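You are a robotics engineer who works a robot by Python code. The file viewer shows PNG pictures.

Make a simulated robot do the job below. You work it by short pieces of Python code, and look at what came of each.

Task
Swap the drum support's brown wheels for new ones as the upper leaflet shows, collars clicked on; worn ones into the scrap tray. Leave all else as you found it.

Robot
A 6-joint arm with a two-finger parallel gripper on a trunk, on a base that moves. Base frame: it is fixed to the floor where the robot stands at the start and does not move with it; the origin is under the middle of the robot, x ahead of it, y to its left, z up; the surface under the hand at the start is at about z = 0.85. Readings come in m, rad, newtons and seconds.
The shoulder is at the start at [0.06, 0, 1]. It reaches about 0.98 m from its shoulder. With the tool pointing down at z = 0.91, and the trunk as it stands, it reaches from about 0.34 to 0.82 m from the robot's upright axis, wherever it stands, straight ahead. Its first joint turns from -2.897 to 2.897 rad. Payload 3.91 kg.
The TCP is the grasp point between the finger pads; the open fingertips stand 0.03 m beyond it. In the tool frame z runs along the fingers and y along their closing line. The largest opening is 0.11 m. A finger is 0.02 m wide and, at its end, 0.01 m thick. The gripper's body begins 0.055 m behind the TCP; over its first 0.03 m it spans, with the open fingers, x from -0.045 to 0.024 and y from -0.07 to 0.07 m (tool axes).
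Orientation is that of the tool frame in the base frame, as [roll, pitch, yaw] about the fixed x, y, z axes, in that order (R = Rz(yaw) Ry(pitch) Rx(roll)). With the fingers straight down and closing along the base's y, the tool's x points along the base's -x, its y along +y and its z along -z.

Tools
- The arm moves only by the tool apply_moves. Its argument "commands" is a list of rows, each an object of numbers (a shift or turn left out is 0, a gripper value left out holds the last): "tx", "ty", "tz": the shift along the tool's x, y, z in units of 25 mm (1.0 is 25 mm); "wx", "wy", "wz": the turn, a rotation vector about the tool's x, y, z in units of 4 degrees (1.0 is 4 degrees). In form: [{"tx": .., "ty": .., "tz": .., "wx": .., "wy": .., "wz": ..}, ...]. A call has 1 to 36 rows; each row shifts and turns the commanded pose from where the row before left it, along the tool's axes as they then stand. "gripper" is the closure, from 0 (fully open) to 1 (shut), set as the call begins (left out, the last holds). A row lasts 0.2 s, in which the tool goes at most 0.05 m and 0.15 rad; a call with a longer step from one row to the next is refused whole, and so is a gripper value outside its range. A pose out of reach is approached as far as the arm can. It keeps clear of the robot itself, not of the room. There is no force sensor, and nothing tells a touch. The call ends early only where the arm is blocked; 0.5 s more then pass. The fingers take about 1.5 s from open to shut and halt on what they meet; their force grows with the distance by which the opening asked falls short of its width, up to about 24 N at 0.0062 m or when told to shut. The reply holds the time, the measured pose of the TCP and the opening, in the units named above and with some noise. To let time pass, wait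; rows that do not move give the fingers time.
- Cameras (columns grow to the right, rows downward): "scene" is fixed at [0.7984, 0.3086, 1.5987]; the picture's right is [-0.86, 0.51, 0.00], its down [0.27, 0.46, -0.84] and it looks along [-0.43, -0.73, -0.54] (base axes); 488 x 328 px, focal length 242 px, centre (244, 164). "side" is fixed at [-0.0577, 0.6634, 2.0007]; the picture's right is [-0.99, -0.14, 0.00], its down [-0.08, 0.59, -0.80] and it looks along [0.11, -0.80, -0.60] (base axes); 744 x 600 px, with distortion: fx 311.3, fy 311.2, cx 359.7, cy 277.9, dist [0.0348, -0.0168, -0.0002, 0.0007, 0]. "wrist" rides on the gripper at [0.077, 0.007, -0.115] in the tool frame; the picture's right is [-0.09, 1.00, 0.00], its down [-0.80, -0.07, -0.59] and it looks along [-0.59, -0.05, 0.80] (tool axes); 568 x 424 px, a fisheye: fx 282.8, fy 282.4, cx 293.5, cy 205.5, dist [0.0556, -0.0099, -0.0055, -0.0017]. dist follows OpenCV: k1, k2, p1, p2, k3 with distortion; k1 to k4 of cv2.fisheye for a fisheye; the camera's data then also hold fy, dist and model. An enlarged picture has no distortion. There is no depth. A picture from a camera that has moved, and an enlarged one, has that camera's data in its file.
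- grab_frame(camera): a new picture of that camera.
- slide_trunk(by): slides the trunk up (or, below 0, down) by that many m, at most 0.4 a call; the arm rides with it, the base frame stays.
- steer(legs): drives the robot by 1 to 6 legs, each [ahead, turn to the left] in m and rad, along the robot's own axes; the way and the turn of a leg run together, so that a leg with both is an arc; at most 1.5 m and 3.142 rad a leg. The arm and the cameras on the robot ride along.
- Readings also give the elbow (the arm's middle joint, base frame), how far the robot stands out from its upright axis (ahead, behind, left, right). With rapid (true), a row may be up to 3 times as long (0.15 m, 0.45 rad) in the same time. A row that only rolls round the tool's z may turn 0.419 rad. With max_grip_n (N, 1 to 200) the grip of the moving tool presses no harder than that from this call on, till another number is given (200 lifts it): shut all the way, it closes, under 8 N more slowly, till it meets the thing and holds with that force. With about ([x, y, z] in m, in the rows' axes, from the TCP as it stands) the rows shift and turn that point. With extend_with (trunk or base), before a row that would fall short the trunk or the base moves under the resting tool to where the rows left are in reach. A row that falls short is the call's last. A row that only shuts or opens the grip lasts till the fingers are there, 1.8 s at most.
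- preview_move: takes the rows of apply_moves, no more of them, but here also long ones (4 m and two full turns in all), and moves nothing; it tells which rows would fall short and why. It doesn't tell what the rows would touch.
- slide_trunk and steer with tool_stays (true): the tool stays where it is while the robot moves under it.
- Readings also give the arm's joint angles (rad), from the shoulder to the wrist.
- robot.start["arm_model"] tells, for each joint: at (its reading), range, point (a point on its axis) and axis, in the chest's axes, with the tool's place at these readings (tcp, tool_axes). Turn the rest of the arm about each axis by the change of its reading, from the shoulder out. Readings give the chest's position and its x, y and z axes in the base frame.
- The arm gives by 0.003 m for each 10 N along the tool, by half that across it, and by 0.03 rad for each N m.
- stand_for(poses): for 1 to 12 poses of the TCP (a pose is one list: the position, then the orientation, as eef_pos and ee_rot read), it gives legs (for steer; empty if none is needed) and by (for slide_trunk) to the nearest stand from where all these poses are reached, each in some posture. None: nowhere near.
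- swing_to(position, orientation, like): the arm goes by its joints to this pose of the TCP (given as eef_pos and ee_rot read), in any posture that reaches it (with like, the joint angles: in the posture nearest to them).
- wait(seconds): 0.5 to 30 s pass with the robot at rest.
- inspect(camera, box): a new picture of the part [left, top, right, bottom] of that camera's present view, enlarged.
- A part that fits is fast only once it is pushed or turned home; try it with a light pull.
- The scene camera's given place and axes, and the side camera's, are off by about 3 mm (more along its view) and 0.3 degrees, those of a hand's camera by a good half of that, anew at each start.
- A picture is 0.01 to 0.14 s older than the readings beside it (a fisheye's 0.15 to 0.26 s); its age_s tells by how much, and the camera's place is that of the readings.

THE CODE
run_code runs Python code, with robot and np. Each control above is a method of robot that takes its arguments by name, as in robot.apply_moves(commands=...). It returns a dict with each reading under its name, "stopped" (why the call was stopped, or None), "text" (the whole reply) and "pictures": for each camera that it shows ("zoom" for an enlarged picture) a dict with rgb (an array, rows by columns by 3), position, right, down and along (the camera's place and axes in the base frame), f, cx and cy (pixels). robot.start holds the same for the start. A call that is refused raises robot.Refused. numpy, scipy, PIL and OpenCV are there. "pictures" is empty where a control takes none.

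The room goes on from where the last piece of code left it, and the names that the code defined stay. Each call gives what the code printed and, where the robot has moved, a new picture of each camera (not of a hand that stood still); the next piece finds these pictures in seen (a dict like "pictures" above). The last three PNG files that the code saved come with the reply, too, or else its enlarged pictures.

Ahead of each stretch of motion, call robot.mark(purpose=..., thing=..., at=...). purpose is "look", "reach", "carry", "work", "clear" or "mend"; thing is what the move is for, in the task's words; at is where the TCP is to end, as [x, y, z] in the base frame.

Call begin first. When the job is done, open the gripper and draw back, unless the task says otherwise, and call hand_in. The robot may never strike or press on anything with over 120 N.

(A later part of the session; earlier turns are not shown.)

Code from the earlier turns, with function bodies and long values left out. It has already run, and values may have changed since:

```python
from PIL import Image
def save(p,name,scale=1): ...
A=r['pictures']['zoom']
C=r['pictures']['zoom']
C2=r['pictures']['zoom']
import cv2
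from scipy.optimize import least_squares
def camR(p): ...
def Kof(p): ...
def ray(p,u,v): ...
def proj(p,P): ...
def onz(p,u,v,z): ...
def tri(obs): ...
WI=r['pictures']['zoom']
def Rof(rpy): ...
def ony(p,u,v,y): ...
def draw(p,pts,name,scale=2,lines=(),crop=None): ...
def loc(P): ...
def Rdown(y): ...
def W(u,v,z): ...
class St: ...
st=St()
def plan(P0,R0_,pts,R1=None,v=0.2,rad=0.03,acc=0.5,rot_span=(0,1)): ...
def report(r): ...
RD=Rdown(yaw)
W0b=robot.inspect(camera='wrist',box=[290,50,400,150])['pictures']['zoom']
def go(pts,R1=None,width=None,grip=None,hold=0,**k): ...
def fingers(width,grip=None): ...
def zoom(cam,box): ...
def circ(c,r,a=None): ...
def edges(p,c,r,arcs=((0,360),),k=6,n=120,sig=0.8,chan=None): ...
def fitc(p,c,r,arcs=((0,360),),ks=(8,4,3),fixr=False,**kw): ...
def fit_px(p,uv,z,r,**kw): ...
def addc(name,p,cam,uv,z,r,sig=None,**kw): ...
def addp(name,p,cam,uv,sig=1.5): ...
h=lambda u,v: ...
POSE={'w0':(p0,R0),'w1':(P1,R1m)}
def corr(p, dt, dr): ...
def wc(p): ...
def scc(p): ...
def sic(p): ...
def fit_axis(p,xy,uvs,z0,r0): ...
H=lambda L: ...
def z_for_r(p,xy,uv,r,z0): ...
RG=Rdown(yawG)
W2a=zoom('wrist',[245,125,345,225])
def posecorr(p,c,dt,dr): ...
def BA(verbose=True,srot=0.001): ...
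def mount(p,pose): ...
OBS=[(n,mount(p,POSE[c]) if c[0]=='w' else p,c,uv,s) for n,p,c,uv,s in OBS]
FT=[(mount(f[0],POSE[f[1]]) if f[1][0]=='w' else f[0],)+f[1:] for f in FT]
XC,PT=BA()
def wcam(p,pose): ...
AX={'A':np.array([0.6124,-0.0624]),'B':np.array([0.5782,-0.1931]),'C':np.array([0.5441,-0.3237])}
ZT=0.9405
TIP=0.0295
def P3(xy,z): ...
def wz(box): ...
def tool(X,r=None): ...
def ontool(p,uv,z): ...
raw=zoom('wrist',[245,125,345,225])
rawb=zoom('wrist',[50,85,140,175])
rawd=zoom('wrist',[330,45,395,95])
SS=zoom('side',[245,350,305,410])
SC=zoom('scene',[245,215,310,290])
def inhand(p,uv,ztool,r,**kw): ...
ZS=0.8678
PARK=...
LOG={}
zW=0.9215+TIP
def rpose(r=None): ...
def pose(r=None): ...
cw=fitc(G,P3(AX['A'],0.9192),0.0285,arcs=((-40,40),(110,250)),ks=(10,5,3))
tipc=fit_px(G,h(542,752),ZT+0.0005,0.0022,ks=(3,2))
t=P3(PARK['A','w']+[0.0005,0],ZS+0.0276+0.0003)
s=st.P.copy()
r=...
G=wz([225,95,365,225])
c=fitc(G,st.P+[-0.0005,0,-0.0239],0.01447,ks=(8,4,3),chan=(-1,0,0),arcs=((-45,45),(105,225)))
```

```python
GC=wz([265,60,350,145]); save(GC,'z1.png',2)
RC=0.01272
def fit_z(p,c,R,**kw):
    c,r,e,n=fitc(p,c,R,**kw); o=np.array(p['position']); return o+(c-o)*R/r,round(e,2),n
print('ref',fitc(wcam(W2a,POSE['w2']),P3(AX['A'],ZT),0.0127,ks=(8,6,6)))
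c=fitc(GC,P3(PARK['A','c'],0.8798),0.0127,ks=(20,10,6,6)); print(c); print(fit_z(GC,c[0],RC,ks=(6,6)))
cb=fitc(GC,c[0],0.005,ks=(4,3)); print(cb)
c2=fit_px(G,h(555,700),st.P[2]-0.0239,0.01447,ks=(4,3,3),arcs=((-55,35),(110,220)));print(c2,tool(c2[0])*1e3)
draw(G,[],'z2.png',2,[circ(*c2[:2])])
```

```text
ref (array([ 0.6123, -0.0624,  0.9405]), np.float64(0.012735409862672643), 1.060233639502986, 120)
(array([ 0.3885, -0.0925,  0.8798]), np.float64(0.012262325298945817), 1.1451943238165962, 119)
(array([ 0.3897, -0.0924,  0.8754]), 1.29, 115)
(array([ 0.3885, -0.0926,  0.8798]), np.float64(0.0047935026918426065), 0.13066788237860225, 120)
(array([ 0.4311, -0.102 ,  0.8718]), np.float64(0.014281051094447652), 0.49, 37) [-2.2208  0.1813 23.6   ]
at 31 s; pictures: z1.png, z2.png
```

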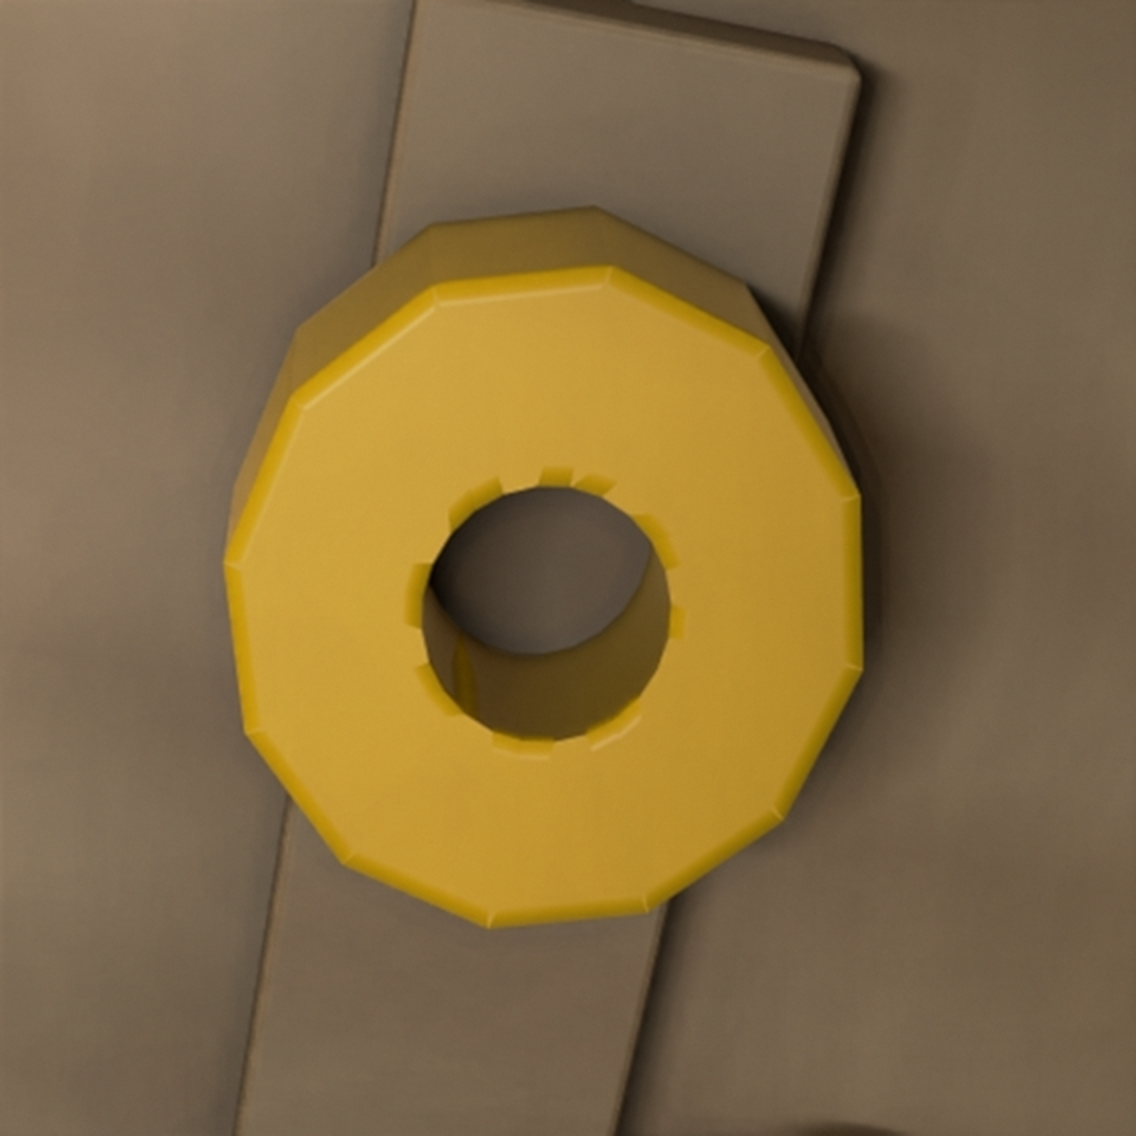

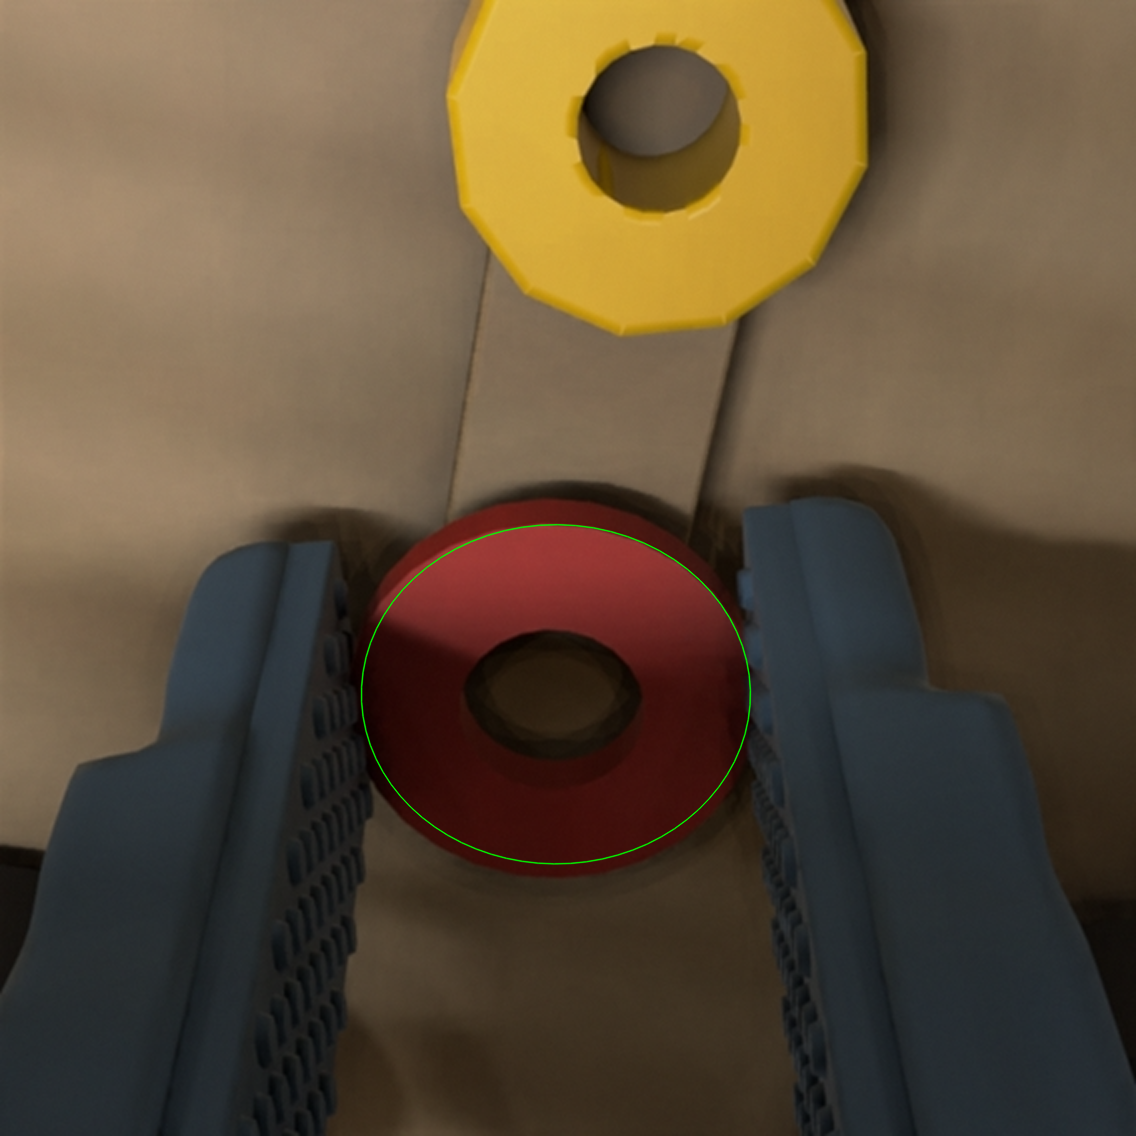

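```python
r=robot.wait(seconds=0.5); report(r)
GC=wz([265,60,350,145]); G=wz([225,95,365,225])
c=fitc(GC,P3(PARK['A','c'],0.8798),0.0127,ks=(20,10,6,6)); print(c); print(fit_z(GC,c[0],RC,ks=(6,6)))
cb=fitc(GC,c[0],0.005,ks=(4,3)); print(cb)
GW=wz([255,135,335,215])
c2=fitc(GW,st.P+[0.0027,0,-0.0239],0.0148,ks=(10,5,3),arcs=((-55,35),(110,220)),sig=1.5);print(c2,tool(c2[0])*1e3)
GWb=dict(GW); GWb['rgb']=np.clip(255*(GW['rgb']/255.)**0.55,0,255).astype(np.uint8)
draw(GWb,[],'z2.png',2,[circ(*c2[:2])]); save(G,'z1.png',2)
```

```text
t 31.7 pos [ 0.4283 -0.1044  0.8945] err mm [-0.6 -2.2 -1.2] rot err mrad [-0.6 -1.  -2.4] w 0.0283 stopped None chest z 0.9988
(array([ 0.3897, -0.0924,  0.8798]), np.float64(0.01276474805889612), 1.2140766821741682, 120)
(array([ 0.3895, -0.0924,  0.8805]), 1.37, 119)
(array([ 0.3898, -0.0924,  0.8798]), np.float64(0.004989908000683563), 0.12580893069606808, 120)
(array([ 0.4317, -0.1023,  0.8718]), np.float64(0.014923010422265808), 0.4685477430676153, 63) [-2.8568 -0.1447 23.6   ]
at 32 s; pictures: scene, wrist, side, z2.png, z1.png
```

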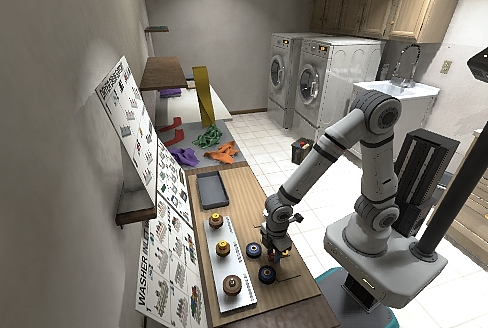

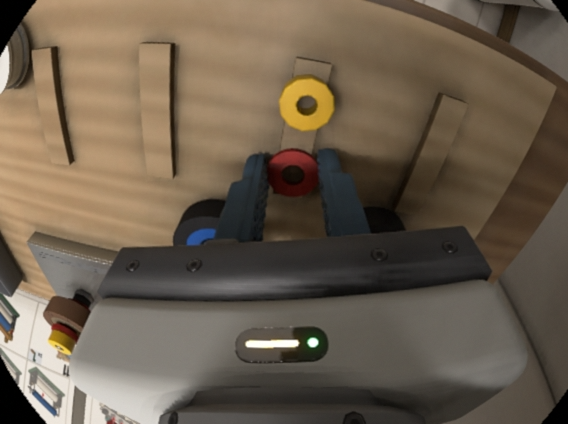

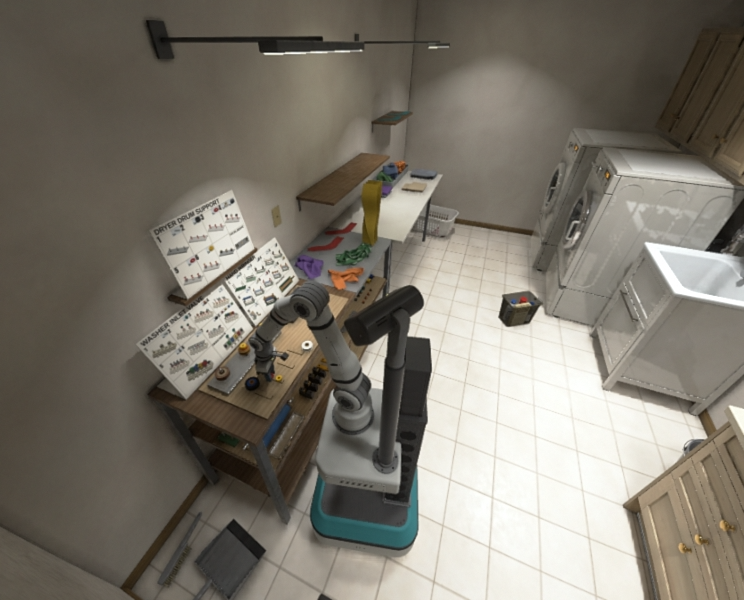

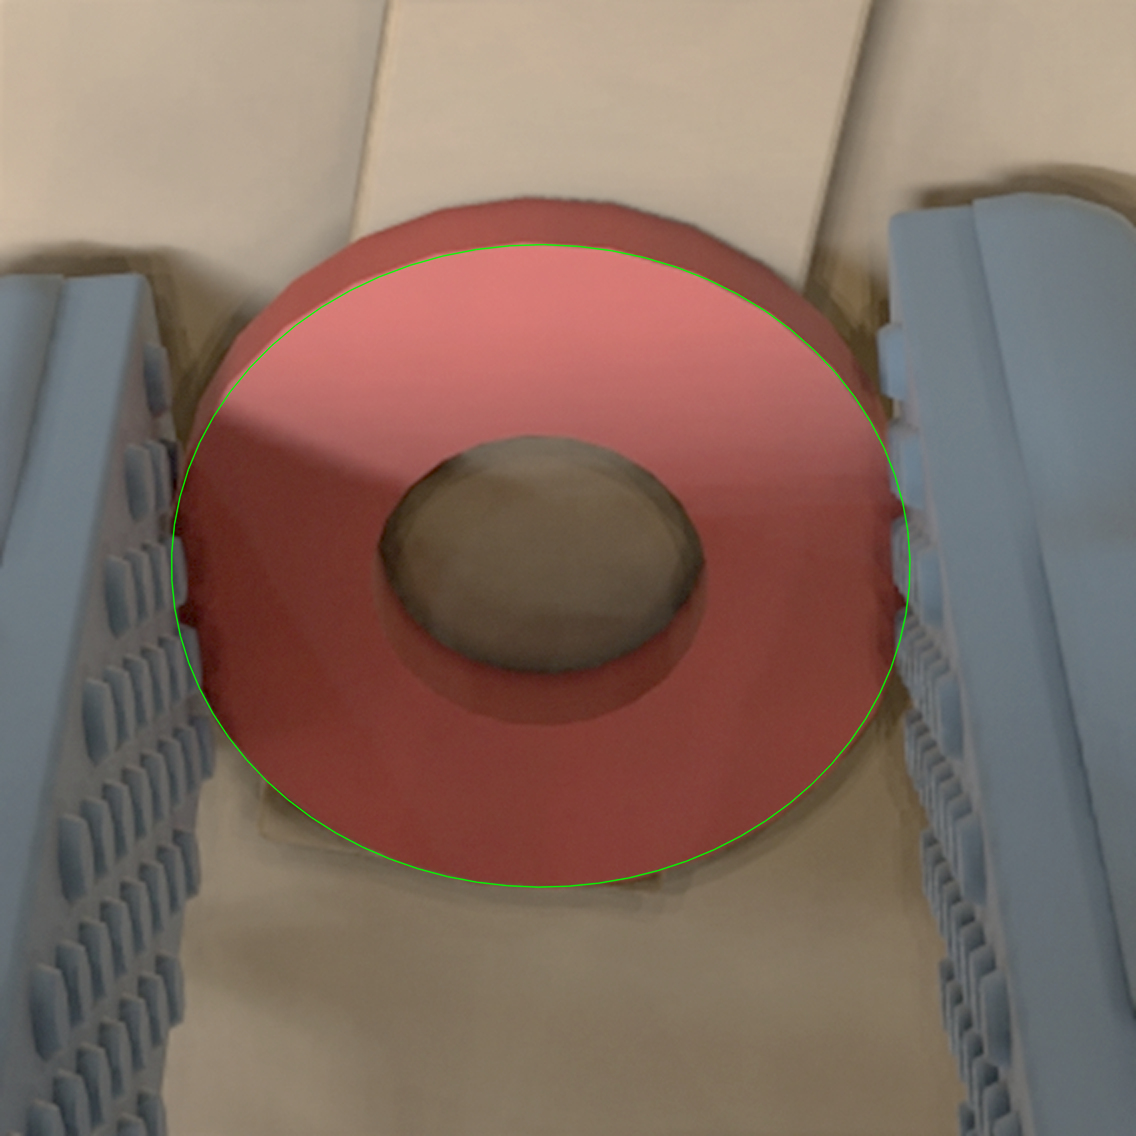

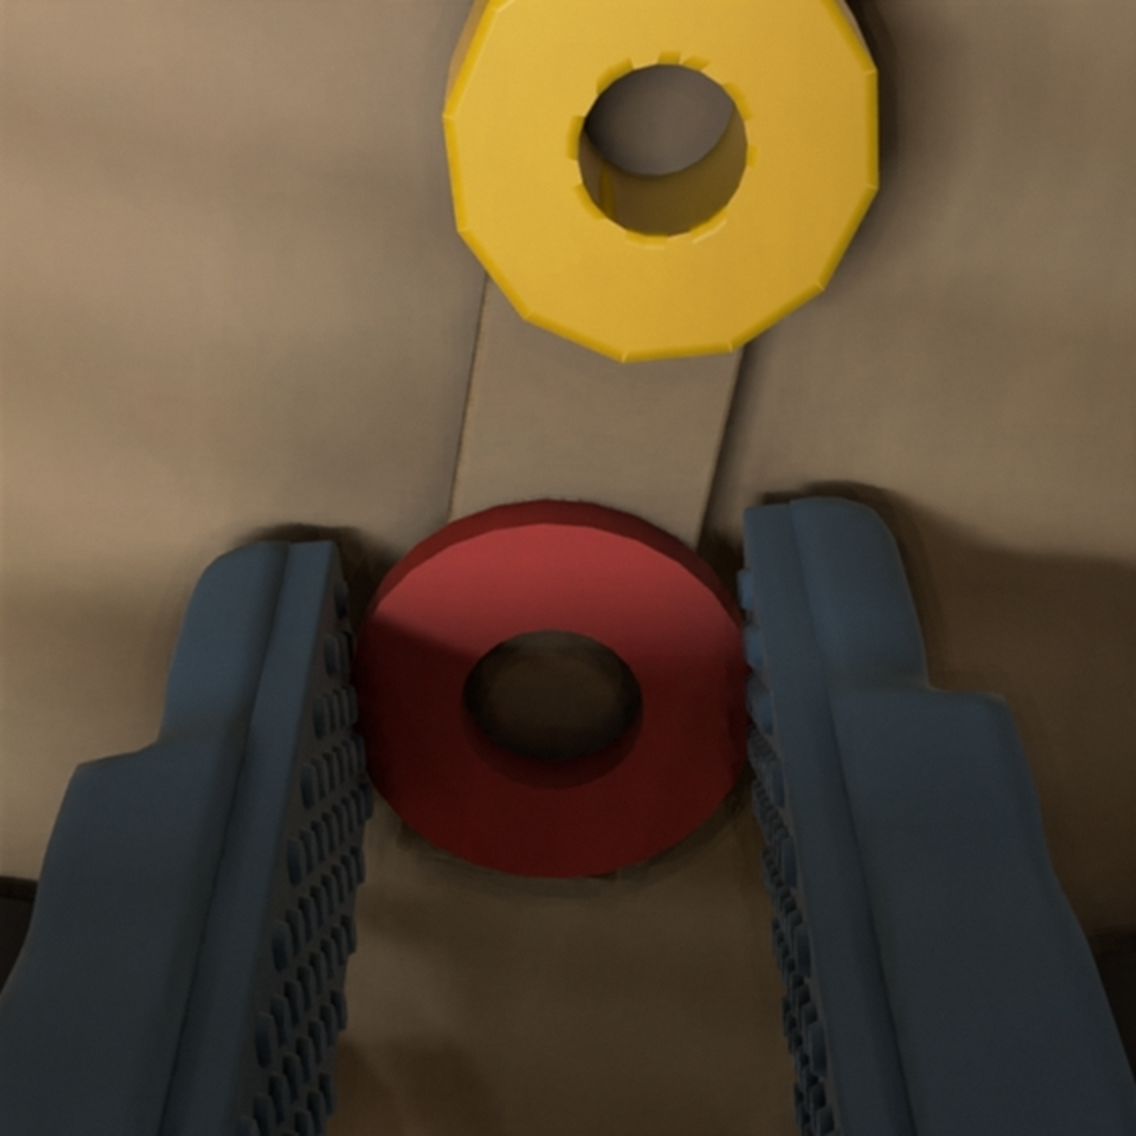

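```python
POSE['w3']=(st.P.copy(),st.R.copy()); POSE['w4']=(P3(np.array([0.6124,-0.0624]),0.959),RG)
W3=[zoom('wrist',b) for b in ([120,30,200,110],[130,140,200,210],[415,75,485,145],[15,215,115,360],[280,45,350,115],[20,35,90,180])]
im=np.vstack([np.hstack([p['rgb'] for p in W3[:3]]),np.hstack([p['rgb'] for p in W3[3:]])]); Image.fromarray(im).save('z1.png'); print(im.shape)
```

```text
(1136, 1704, 3)
at 32 s; pictures: z1.png
```

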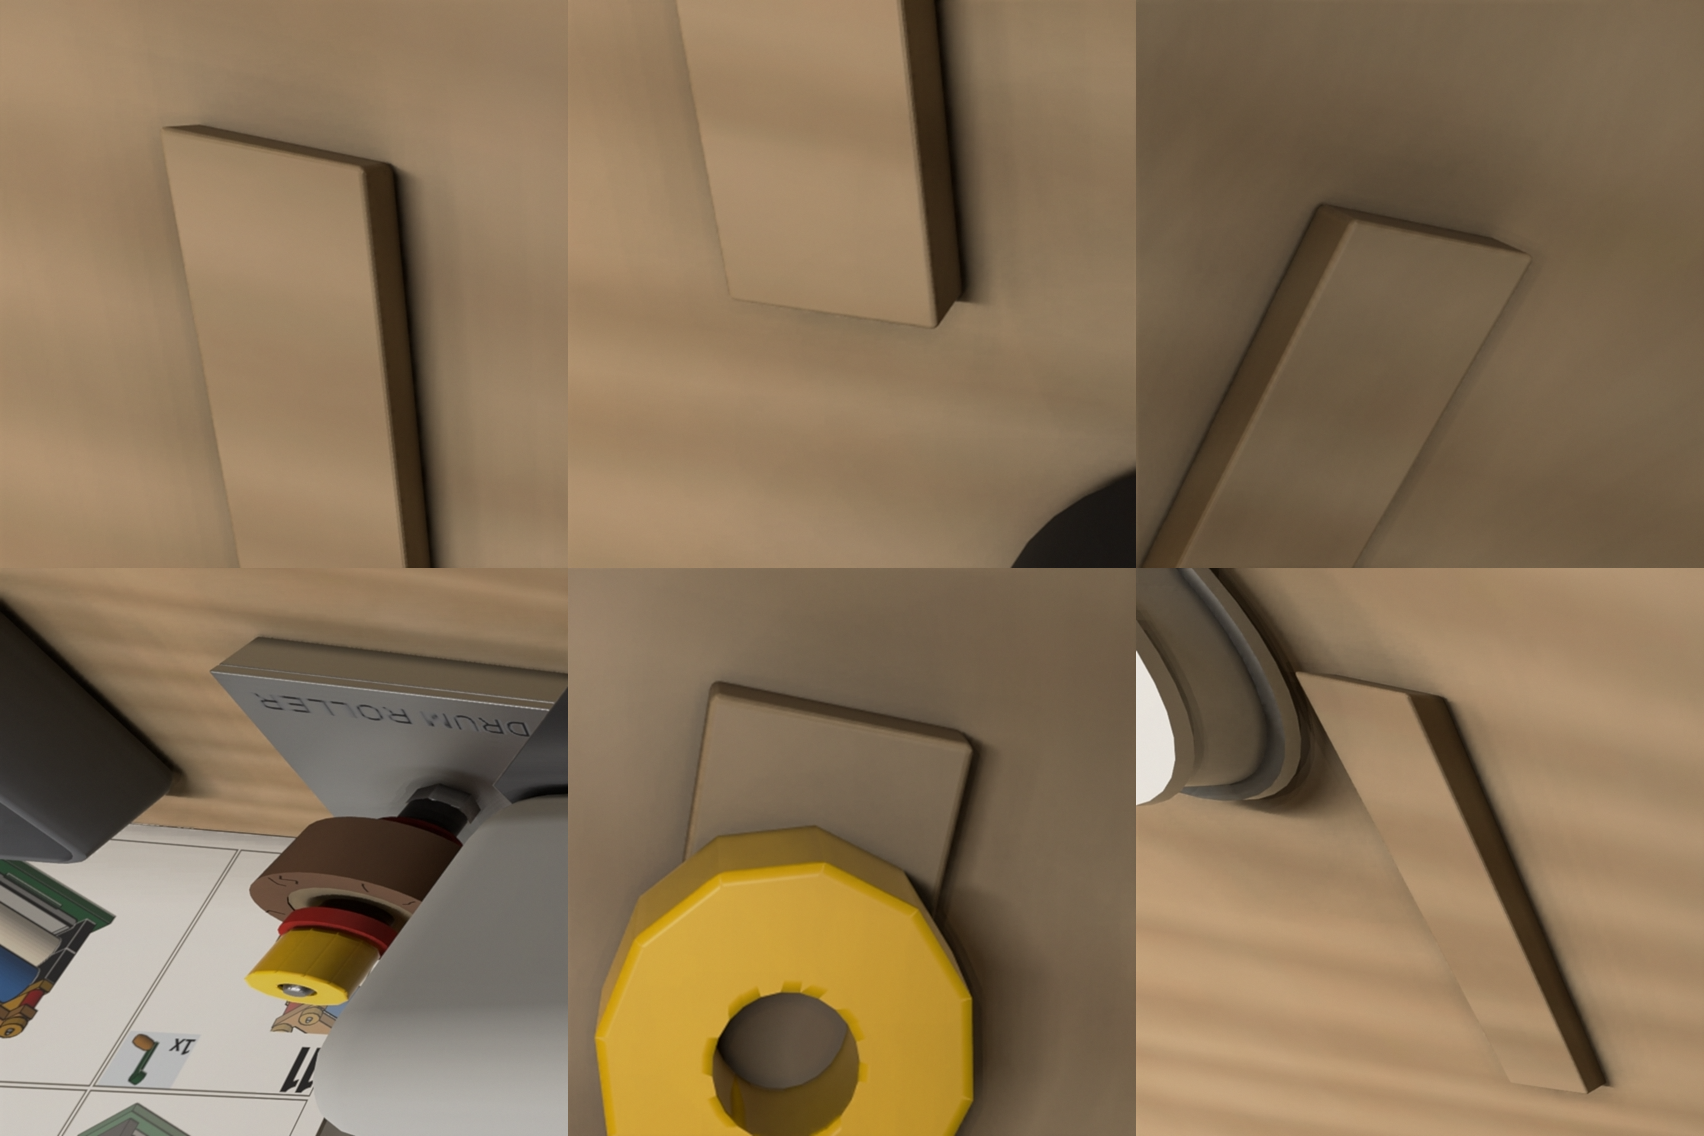

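```python
def aw(name,p,c,uv,s=1.5): addp(name,mount(p,POSE[c]),c,uv,s)
POSE['w0']=(np.array([0.38,-0.1995,1.0797]),Rdown(0)); POSE['w1']=(np.array([0.6148,-0.0638,0.995]),RD); POSE['w2']=(np.array([0.6118,-0.0618,0.9578]),RG)
OBS=[(n,mount(p,POSE[c]) if c[0]=='w' else p,c,uv,s) for n,p,c,uv,s in OBS]
FT=[(mount(f[0],POSE[f[1]]) if f[1][0]=='w' else f[0],)+f[1:] for f in FT if f[1]!='side2']
FT+=[(mount(GW,POSE['w3']),'w3',h(141,273),-1,1,0.0283),(mount(GW,POSE['w3']),'w3',h(891,214),1,1,0.0283)]
aw('s2ol',W3[0],'w3',(163,128));aw('s2or',W3[0],'w3',(364,169));aw('s2ir',W3[1],'w3',(937-568,328));aw('s2il',W3[1],'w3',(730-568,298))
aw('s2ol',W0b,'w0',(118,112));aw('s2or',W0b,'w0',(194,126));aw('s2ir',W0b,'w0',(122,460));aw('s2il',W0b,'w0',(56,452))
addp('s2ol',SS,'side',h(1131,306));addp('s2or',SS,'side',h(1089,368));addp('s2ir',SS,'side',h(782,255));addp('s2or',SC,'scene',h(519,199))
aw('s3ol',W3[4],'w3',(712-568,695-568));aw('s3or',W3[4],'w3',(972-568,751-568));aw('s3ol',W0b,'w0',(457,178));aw('s3or',W0b,'w0',(527,190))
addp('s3ol',SS,'side',h(928,596));addp('s3or',SS,'side',h(883,665));addp('s3or',SC,'scene',h(598,349))
aw('s4ol',W3[2],'w3',(1353-1136,220));aw('s4or',W3[2],'w3',(1531-1136,258));addp('s4ol',SS,'side',h(706,913));addp('s4or',SS,'side',h(654,986));addp('s4or',SC,'scene',h(690,521))
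aw('s1or',W3[5],'w3',(1409-1136,695-568));aw('s1ir',W3[5],'w3',(1588-1136,1093-568));aw('s1or',WI,'w0',h(863,504));aw('s1ir',WI,'w0',h(820,1083));addp('s1or',SS,'side',h(1281,97))
aw('pcC',W3[3],'w3',(211,671-568)); addc('C',mount(W3[3],POSE['w3']),'w3',(297,987-568),0.94,0.0127,ks=(4,3),sig=1.5)
addc('A',mount(raw,POSE['w4']),'w4',(267,306),0.9405,0.005); addc('B',mount(rawb,POSE['w4']),'w4',(215,390),0.9405,0.0127,ks=(10,6,4))
aw('pcA',rawd,'w4',(420,240));aw('tA1',rawd,'w4',(297,325));aw('tA2',rawd,'w4',(268,423))
for n,b_ in(('ck2',(712,57)),('ck3',(888,209)),('ck4',(917,263)),('ck5',(171,217)),('ck6',(299,781))): aw(n,raw,'w4',h(*b_),2)
STALE={'w1':1,'w2':1}
import inspect as _i
def BA():
    names=sorted({o[0] for o in OBS if sum(k[0]==o[0] for k in OBS)>1}); ws=sorted({o[2] for o in OBS if o[2][0]=='w'})
    x0=[np.zeros(18),[0.0095,-0.0095,0.029,0.0],np.zeros(6*len(ws))]+[tri([(o[1],*o[3]) for o in OBS if o[0]==n])[0] for n in names]
    x0=np.concatenate(x0); o3=22+6*len(ws); lab=[]
    def cam(p,c,x):
        i={'sc':0,'si':6}.get(c[:2],12); return corr(p,x[i:i+3],x[i+3:i+6])
    def f(x,L=None):
        r=[x[0:3]/[.003,.003,.005],x[3:6]/.005,x[6:9]/[.003,.003,.005],x[9:12]/.005,x[12:15]/[.0017,.0017,.0025],x[15:18]/.003,
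           [(x[18]+x[19])/0.0002,(x[20]-0.03)/0.001,x[21]/0.001]]
        for j,w in enumerate(ws): r+= [x[22+6*j:25+6*j]/([.002,.002,.008] if w in STALE else 0.0004),x[25+6*j:28+6*j]/(0.004 if w in STALE or w=='w4' else 0.0015)]
        for n,p,c,uv,s in OBS:
            if n not in names: continue
            q=cam(p,c,x)
            if c[0]=='w': j=ws.index(c); q=posecorr(q,c,x[22+6*j:25+6*j],x[25+6*j:28+6*j])
            i=o3+3*names.index(n); r.append((proj(q,x[i:i+3])[0]-uv)/s)
            if L is not None and np.abs(r[-1]).max()>2: L.append((n,c,np.round(r[-1]*s,1)))
        for p,c,uv,sd,nf,w in FT:
            Pp,Rp=POSE[c if c[0]=='w' else 'w'+c[-1]]
            X=Pp+Rp@np.array([x[18] if nf>0 else x[19],sd*(w/2+x[21]),x[20]])
            r.append((proj(cam(p,c,x),X)[0]-uv)/(2.0 if nf>0 else 4))
            if L is not None and np.abs(r[-1]).max()>1.5: L.append(('ft',c,sd,nf,np.round(r[-1]*2,1)))
        return np.concatenate([np.ravel(a) for a in r])
    s=least_squares(f,x0,x_scale=1e-3,loss='soft_l1'); cov=np.linalg.inv(s.jac.T@s.jac); sd=np.sqrt(np.diag(cov))
    x=s.x; f(x,lab); print('cost',s.cost,'n',len(s.fun),lab)
    for n,i in(('scene',0),('side',6),('wrist',12)): print(n,np.round(x[i:i+6]*1e3,2),np.round(sd[i:i+6]*1e3,2))
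    print('finger',np.round(x[18:22]*1e3,2),np.round(sd[18:22]*1e3,2))
    for j,w in enumerate(ws): print(w,np.round(x[22+6*j:28+6*j]*1e3,2))
    PT={n:x[o3+3*i:o3+3*i+3] for i,n in enumerate(names)}
    for i,n in enumerate(names): print(n,PT[n],np.round(sd[o3+3*i:o3+3*i+3]*1e3,2))
    return x,PT
XC_old=XC.copy(); XC,PT=BA()
```

```text
C w3 [ 0.5466 -0.3231  0.94  ] 13.11 0.61 117
A w4 [ 0.6152 -0.0629  0.9405] 5.01 0.13 120
B w4 [ 0.581  -0.1957  0.9405] 12.98 0.6 119
cost 22.51672806633872 n 297 [('ft', 'w2', 1, -1, array([1.4, 3. ]))]
scene [ 0.72 -0.79 -3.99 -0.8  -4.48 -2.06] [2.16 2.22 2.28 2.41 2.2  2.48]
side [ 0.33 -2.11  1.53 -0.53 -0.12 -1.22] [2.46 3.09 2.91 2.14 1.77 1.81]
wrist [-0.   -1.83  0.18  2.97  1.03 -0.82] [0.33 0.67 0.91 2.37 1.85 1.47]
finger [ 9.3  -9.31 29.99  0.76] [0.18 0.18 0.91 0.14]
w0 [-0.07  0.04  0.06  0.09  0.11  0.02]
w1 [ 0.44 -0.    2.21  0.72  0.21  2.4 ]
w2 [ 0.66 -0.3   0.13  0.97 -1.58  0.03]
w3 [ 0.14 -0.2   0.18 -0.98 -0.66 -1.11]
w4 [-0.23  0.25 -0.47  6.89  0.37 -0.37]
A [ 0.6131 -0.0625  0.9404] [0.67 0.39 1.26]
B [ 0.5788 -0.1931  0.9403] [0.58 0.7  1.33]
C [ 0.5447 -0.3235  0.94  ] [0.64 0.8  1.3 ]
N1 [ 0.4771 -0.1575  0.8871] [0.48 0.35 1.2 ]
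N2 [ 0.4914 -0.055   0.8876] [0.63 0.67 1.49]
NI [ 0.3198 -0.2798  0.8872] [0.5  0.61 1.52]
ck1 [ 0.5242 -0.3064  0.9187] [0.64 0.76 1.32]
ck2 [ 0.5939 -0.0517  0.919 ] [0.81 0.4  1.96]
ck3 [ 0.6031 -0.0429  0.9187] [0.85 0.42 1.87]
ck4 [ 0.606  -0.0415  0.9191] [0.86 0.42 1.85]
ck5 [ 0.5998 -0.0803  0.9196] [0.89 0.5  2.09]
ck6 [ 0.6358 -0.0783  0.9196] [1.24 0.51 2.1 ]
pcA [0.565  0.0014 0.8774] [0.61 0.49 1.4 ]
pcC [ 0.4717 -0.3553  0.8769] [0.66 1.1  1.46]
s1ir [ 0.4092 -0.253   0.8683] [0.61 0.73 1.42]
s1or [ 0.3326 -0.2331  0.8682] [0.51 0.61 1.34]
s2il [ 0.4252 -0.193   0.8686] [0.6  0.56 1.37]
s2ir [ 0.4296 -0.1758  0.8686] [0.6  0.49 1.36]
s2ol [ 0.3484 -0.1733  0.8674] [0.46 0.5  1.35]
s2or [ 0.3529 -0.1563  0.8674] [0.45 0.45 1.36]
s3ol [ 0.3687 -0.0958  0.8676] [0.47 0.38 1.57]
s3or [ 0.3736 -0.0784  0.8667] [0.47 0.4  1.44]
s4ol [ 0.3891 -0.0179  0.8673] [0.52 0.54 1.33]
s4or [ 0.3936 -0.0011  0.8677] [0.53 0.6  1.33]
tA1 [ 0.5708 -0.0081  0.8763] [0.63 0.49 1.57]
tA2 [ 0.5784 -0.0102  0.8771] [0.64 0.49 1.56]
tB1 [ 0.5354 -0.1394  0.8769] [0.56 0.55 1.49]
tB2 [ 0.5448 -0.1417  0.8776] [0.57 0.58 1.53]
tD1 [ 0.5022 -0.2695  0.8774] [0.61 0.63 1.35]
tD2 [ 0.5098 -0.2721  0.8771] [0.62 0.65 1.36]
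tT [ 0.5359 -0.1757  0.8783] [0.56 0.69 1.54]
at 32 s; pictures: none, as the robot has not moved
```

```python
TIP=0.030; ZT=0.9404; ZS=0.8677
AX={k:PT[k][:2].copy() for k in 'ABC'}
def pose(r=None): return st.P.copy(),st.R
GW=wz([255,135,335,215])
c2=fitc(GW,st.P+[0.0027,0,-0.0239],0.0148,ks=(10,5,3),arcs=((-55,35),(110,220)),sig=1.5);print(c2,tool(c2[0])*1e3)
LOG['A','w']=c2[0].copy()
GC=wz([265,60,350,145]); c=fitc(GC,P3(PARK['A','c'],0.8797),0.0127,ks=(20,10,6,6)); print(c,fitc(GC,c[0],0.005,ks=(4,3))); LOG['A','c']=c[0].copy()
robot.mark(purpose='clear',thing='left washer',at=(st.P+[0,0,0.04]).tolist())
r=fingers(0.044)
zR=0.9025+TIP
t=P3(AX['A'],zR)
robot.mark(purpose='reach',thing='worn left wheel',at=t.tolist())
s=st.P.copy()
r=go([s+[0,0,0.04]],v=0.12) if False else None
r=go([s+[0,0,0.065],P3(t[:2]*0.7+0.3*s[:2],0.992),P3(t[:2],0.992),t+[0,0,0.012],t],width=0.076,v=[0.12,0.2,0.2,0.1,0.04],rad=[0.035,0.03,0.018,0.002],hold=3) if False else None
Pp=s; 
# room for the wider fingers beside the new wheels
for n in('N1','N2'):
    d=PT[n][:2]-s[:2]; print(n,d)
```

```text
(array([ 0.4316, -0.1022,  0.8718]), np.float64(0.014936764204870761), 0.5190208648132651, 63) [-2.7095 -0.0746 23.9   ]
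(array([ 0.3895, -0.0922,  0.8797]), np.float64(0.012749008485187438), 1.2155180800578596, 119) (array([ 0.3896, -0.0923,  0.8797]), np.float64(0.00498475414198016), 0.11832260484015106, 120)
t 32.5 pos [ 0.4284 -0.1044  0.8942] err mm [-0.5 -2.2 -1.5] rot err mrad [-0.6 -1.  -2.4] w 0.0445 stopped None chest z 0.9987
N1 [ 0.0483 -0.0553]
N2 [0.0626 0.0472]
at 33 s; pictures: scene, wrist, side, 092_zoom.png, 093_zoom.png
```

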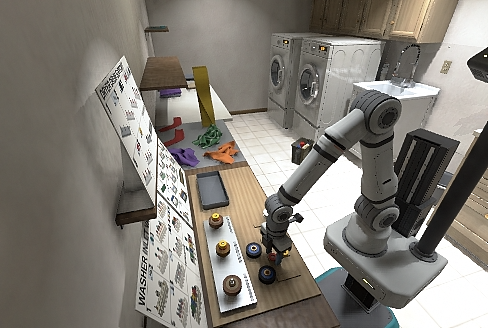

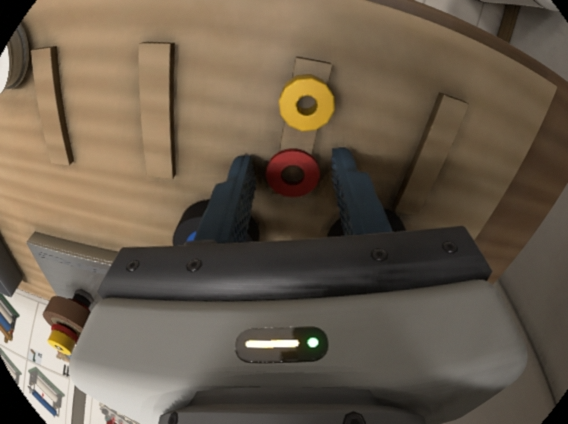

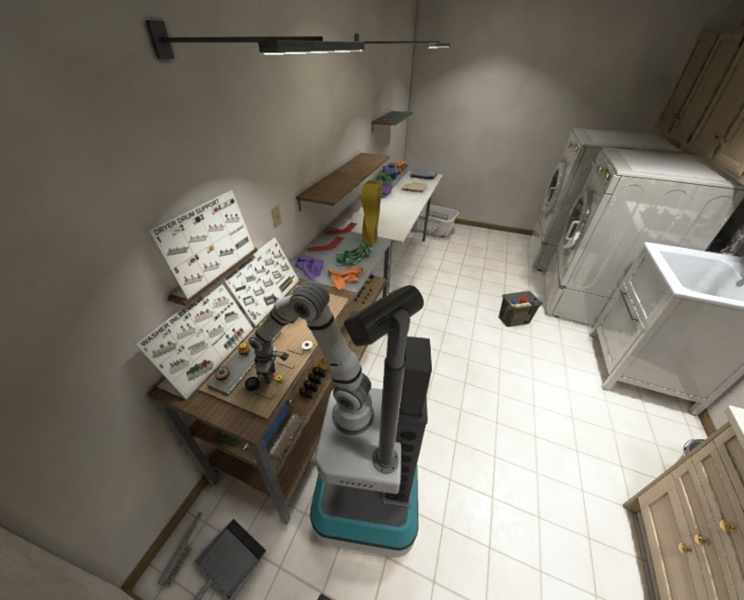

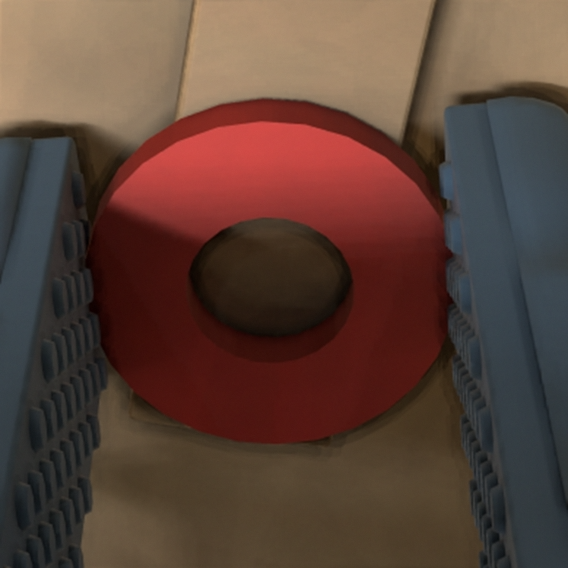

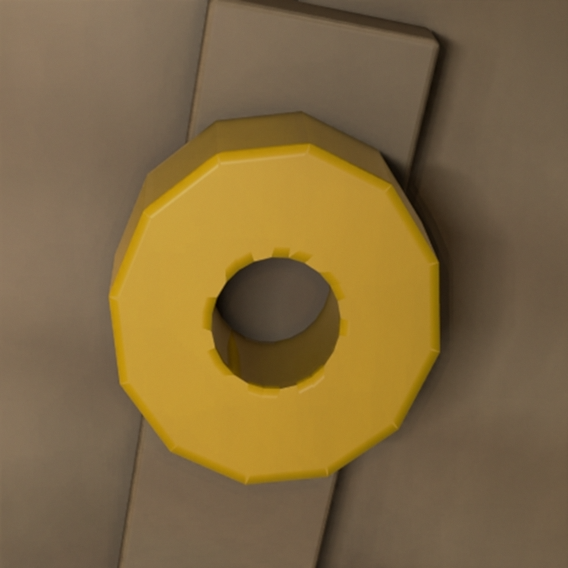

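```python
r=go([s+[0,0,0.065],P3(t[:2]*0.7+0.3*s[:2],0.992),P3(t[:2],0.992),t+[0,0,0.012],t],width=0.076,v=[0.12,0.2,0.2,0.1,0.04],rad=[0.035,0.03,0.018,0.002],hold=3)
G=wz([215,95,375,255]); save(G,'z1.png',2)
GA=wz([252,150,332,230]); save(GA,'z2.png',2)
cw=fitc(G,P3(AX['A'],0.919),0.0283,arcs=((-45,35),(100,250)),ks=(12,6,3)); print(cw,tool(cw[0])*1e3)
ch=fitc(GA,P3(cw[0],0.923),0.0105,arcs=((90,270),),ks=(12,6,3)); print(ch,tool(ch[0])*1e3)
```

```text
t 35.6 pos [ 0.6137 -0.0639  0.9318] err mm [ 0.6 -1.4 -0.7] rot err mrad [-0.6 -1.  -2.4] w 0.0764 stopped None chest z 0.9987
(array([ 0.6151, -0.0621,  0.919 ]), np.float64(0.028588677608929056), 0.13169187409929992, 76) [-1.9844  0.3487 13.5   ]
(array([ 0.6153, -0.0621,  0.923 ]), np.float64(0.01057427907560535), 0.23193438820219917, 59) [-2.1445  0.3461  9.5   ]
at 36 s; pictures: scene, wrist, side, z1.png, z2.png
```

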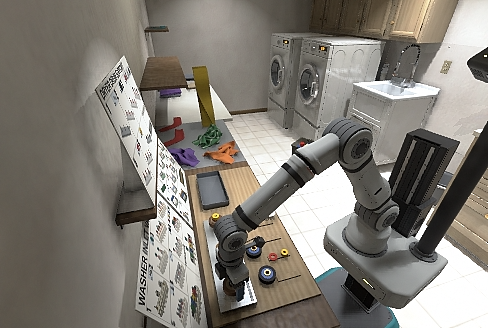

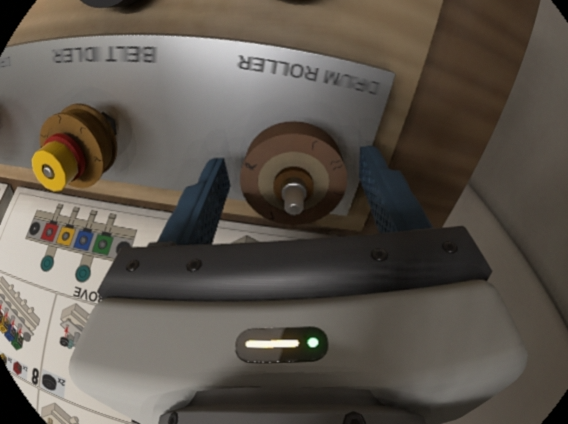

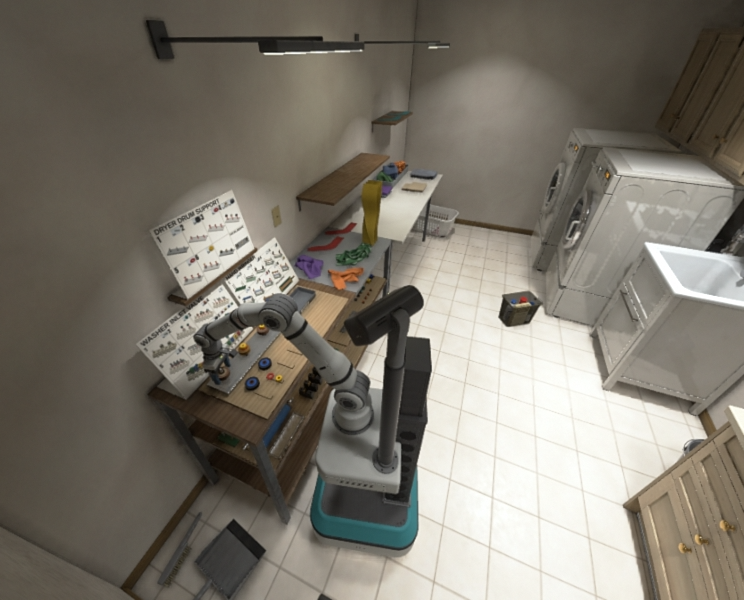

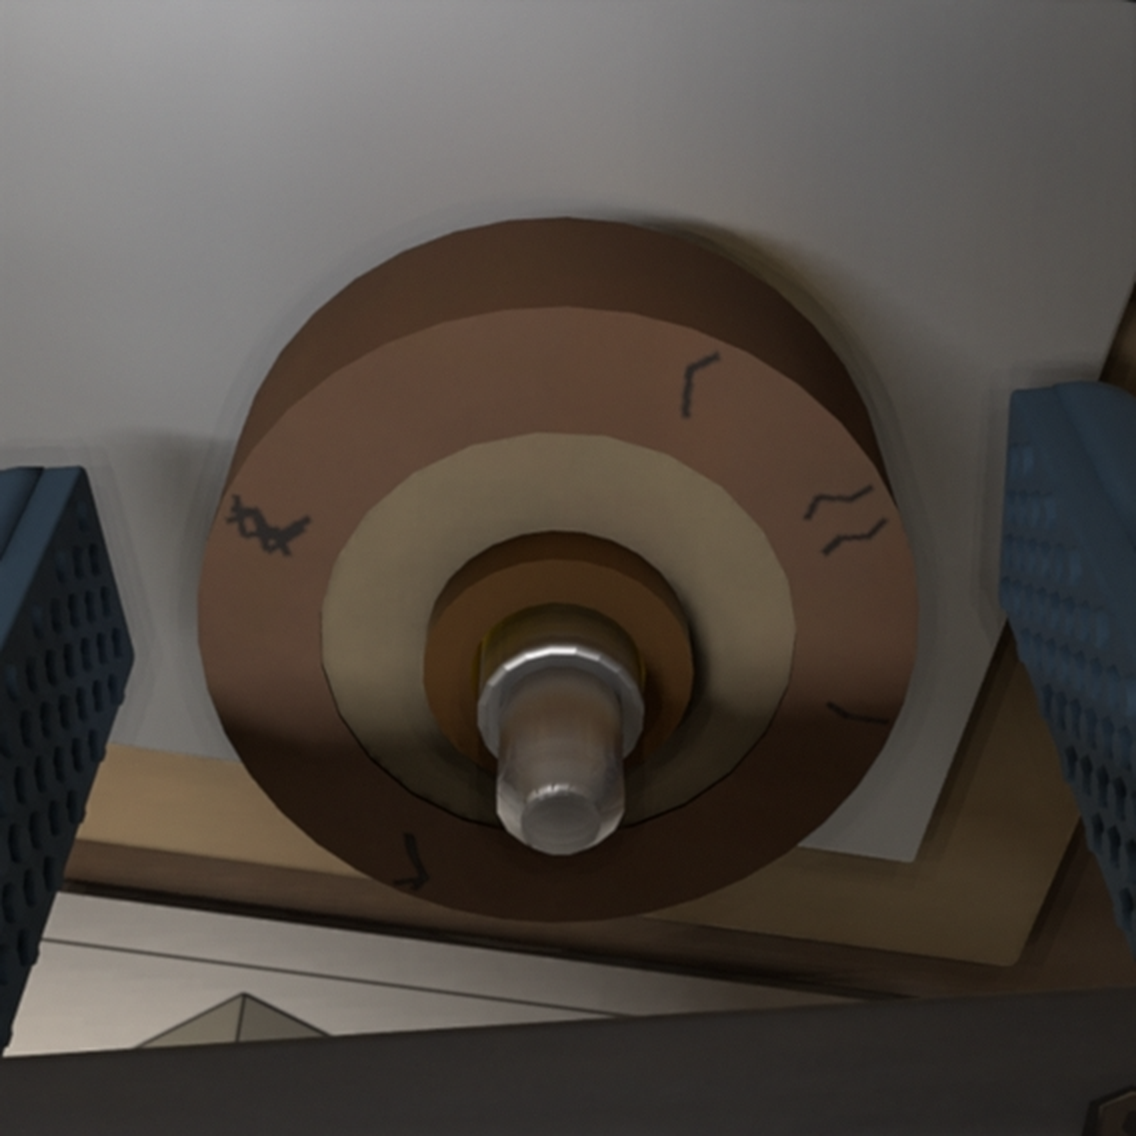

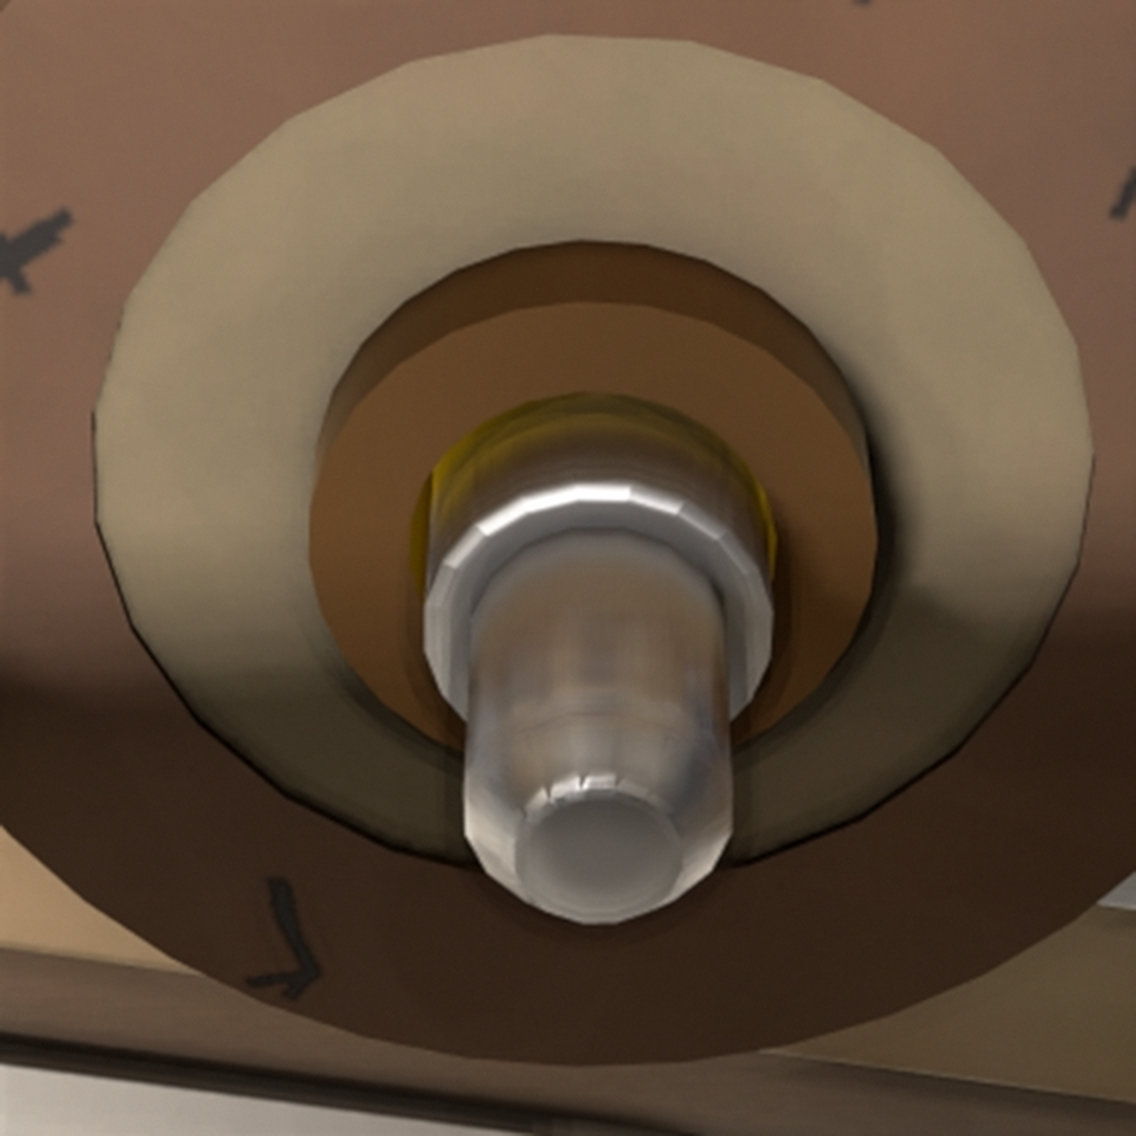

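```python
An=zoom('side',[205,355,245,390]); Cn=zoom('scene',[200,195,285,240]); Cs=zoom('side',[245,310,285,345])
def shift(a,b,box):
    x0,y0,x1,y1=box; g=lambda p:cv2.cvtColor(p['rgb'][y0:y1,x0:x1],cv2.COLOR_RGB2GRAY).astype(np.float32)
    w=np.eye(2,3,dtype=np.float32); cc,w=cv2.findTransformECC(g(a),g(b),w,cv2.MOTION_TRANSLATION); return np.round(w[:,2],2),round(cc,3)
print('plate text A, side',shift(A,An,(390,440,560,590)),'plate C scene',shift(C2,Cn,(130,140,200,260)),'collar C',shift(C,Cs,(250,230,400,400)))
Vb=wz([20,130,90,200]); Vt=wz([95,30,175,80]); Vd=wz([345,55,405,105])
im=np.hstack([p['rgb'] for p in (Vb,Vt,Vd)]); Image.fromarray(im).save('z1.png')
for p,ns in((Vb,['B']),(Vt,['tB1','tB2','tT']),(Vd,['pcA','tA1','tA2']),(G,['ck2','ck3','ck4','ck5','ck6'])): print(ns,np.round(proj(p,[PT[n] for n in ns]),1).tolist())
print(fitc(Vb,PT['B'],0.01275,ks=(25,12,6,5)))
```

```text
Traceback (most recent call last):
  File "code37", line 6, in <module>
    print('plate text A, side',shift(A,An,(390,440,560,590)),'plate C scene',shift(C2,Cn,(130,140,200,260)),'collar C',shift(C,Cs,(250,230,400,400)))
                                                                             ~~~~~^^^^^^^^^^^^^^^^^^^^^^^^^
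  File "code37", line 5, in shift
    w=np.eye(2,3,dtype=np.float32); cc,w=cv2.findTransformECC(g(a),g(b),w,cv2.MOTION_TRANSLATION); return np.round(w[:,2],2),round(cc,3)
                                         ~~~~~~~~~~~~~~~~~~~~^^^^^^^^^^^^^^^^^^^^^^^^^^^^^^^^^^^^
cv2.error: OpenCV(4.12.0) /io/opencv/modules/video/src/ecc.cpp:589: error: (-7:Iterations do not converge) The algorithm stopped before its convergence. The correlation is going to be minimized. Images may be uncorrelated or non-overlapped in function 'findTransformECC'
at 36 s; pictures: 100_zoom.png, 101_zoom.png, 102_zoom.png
```

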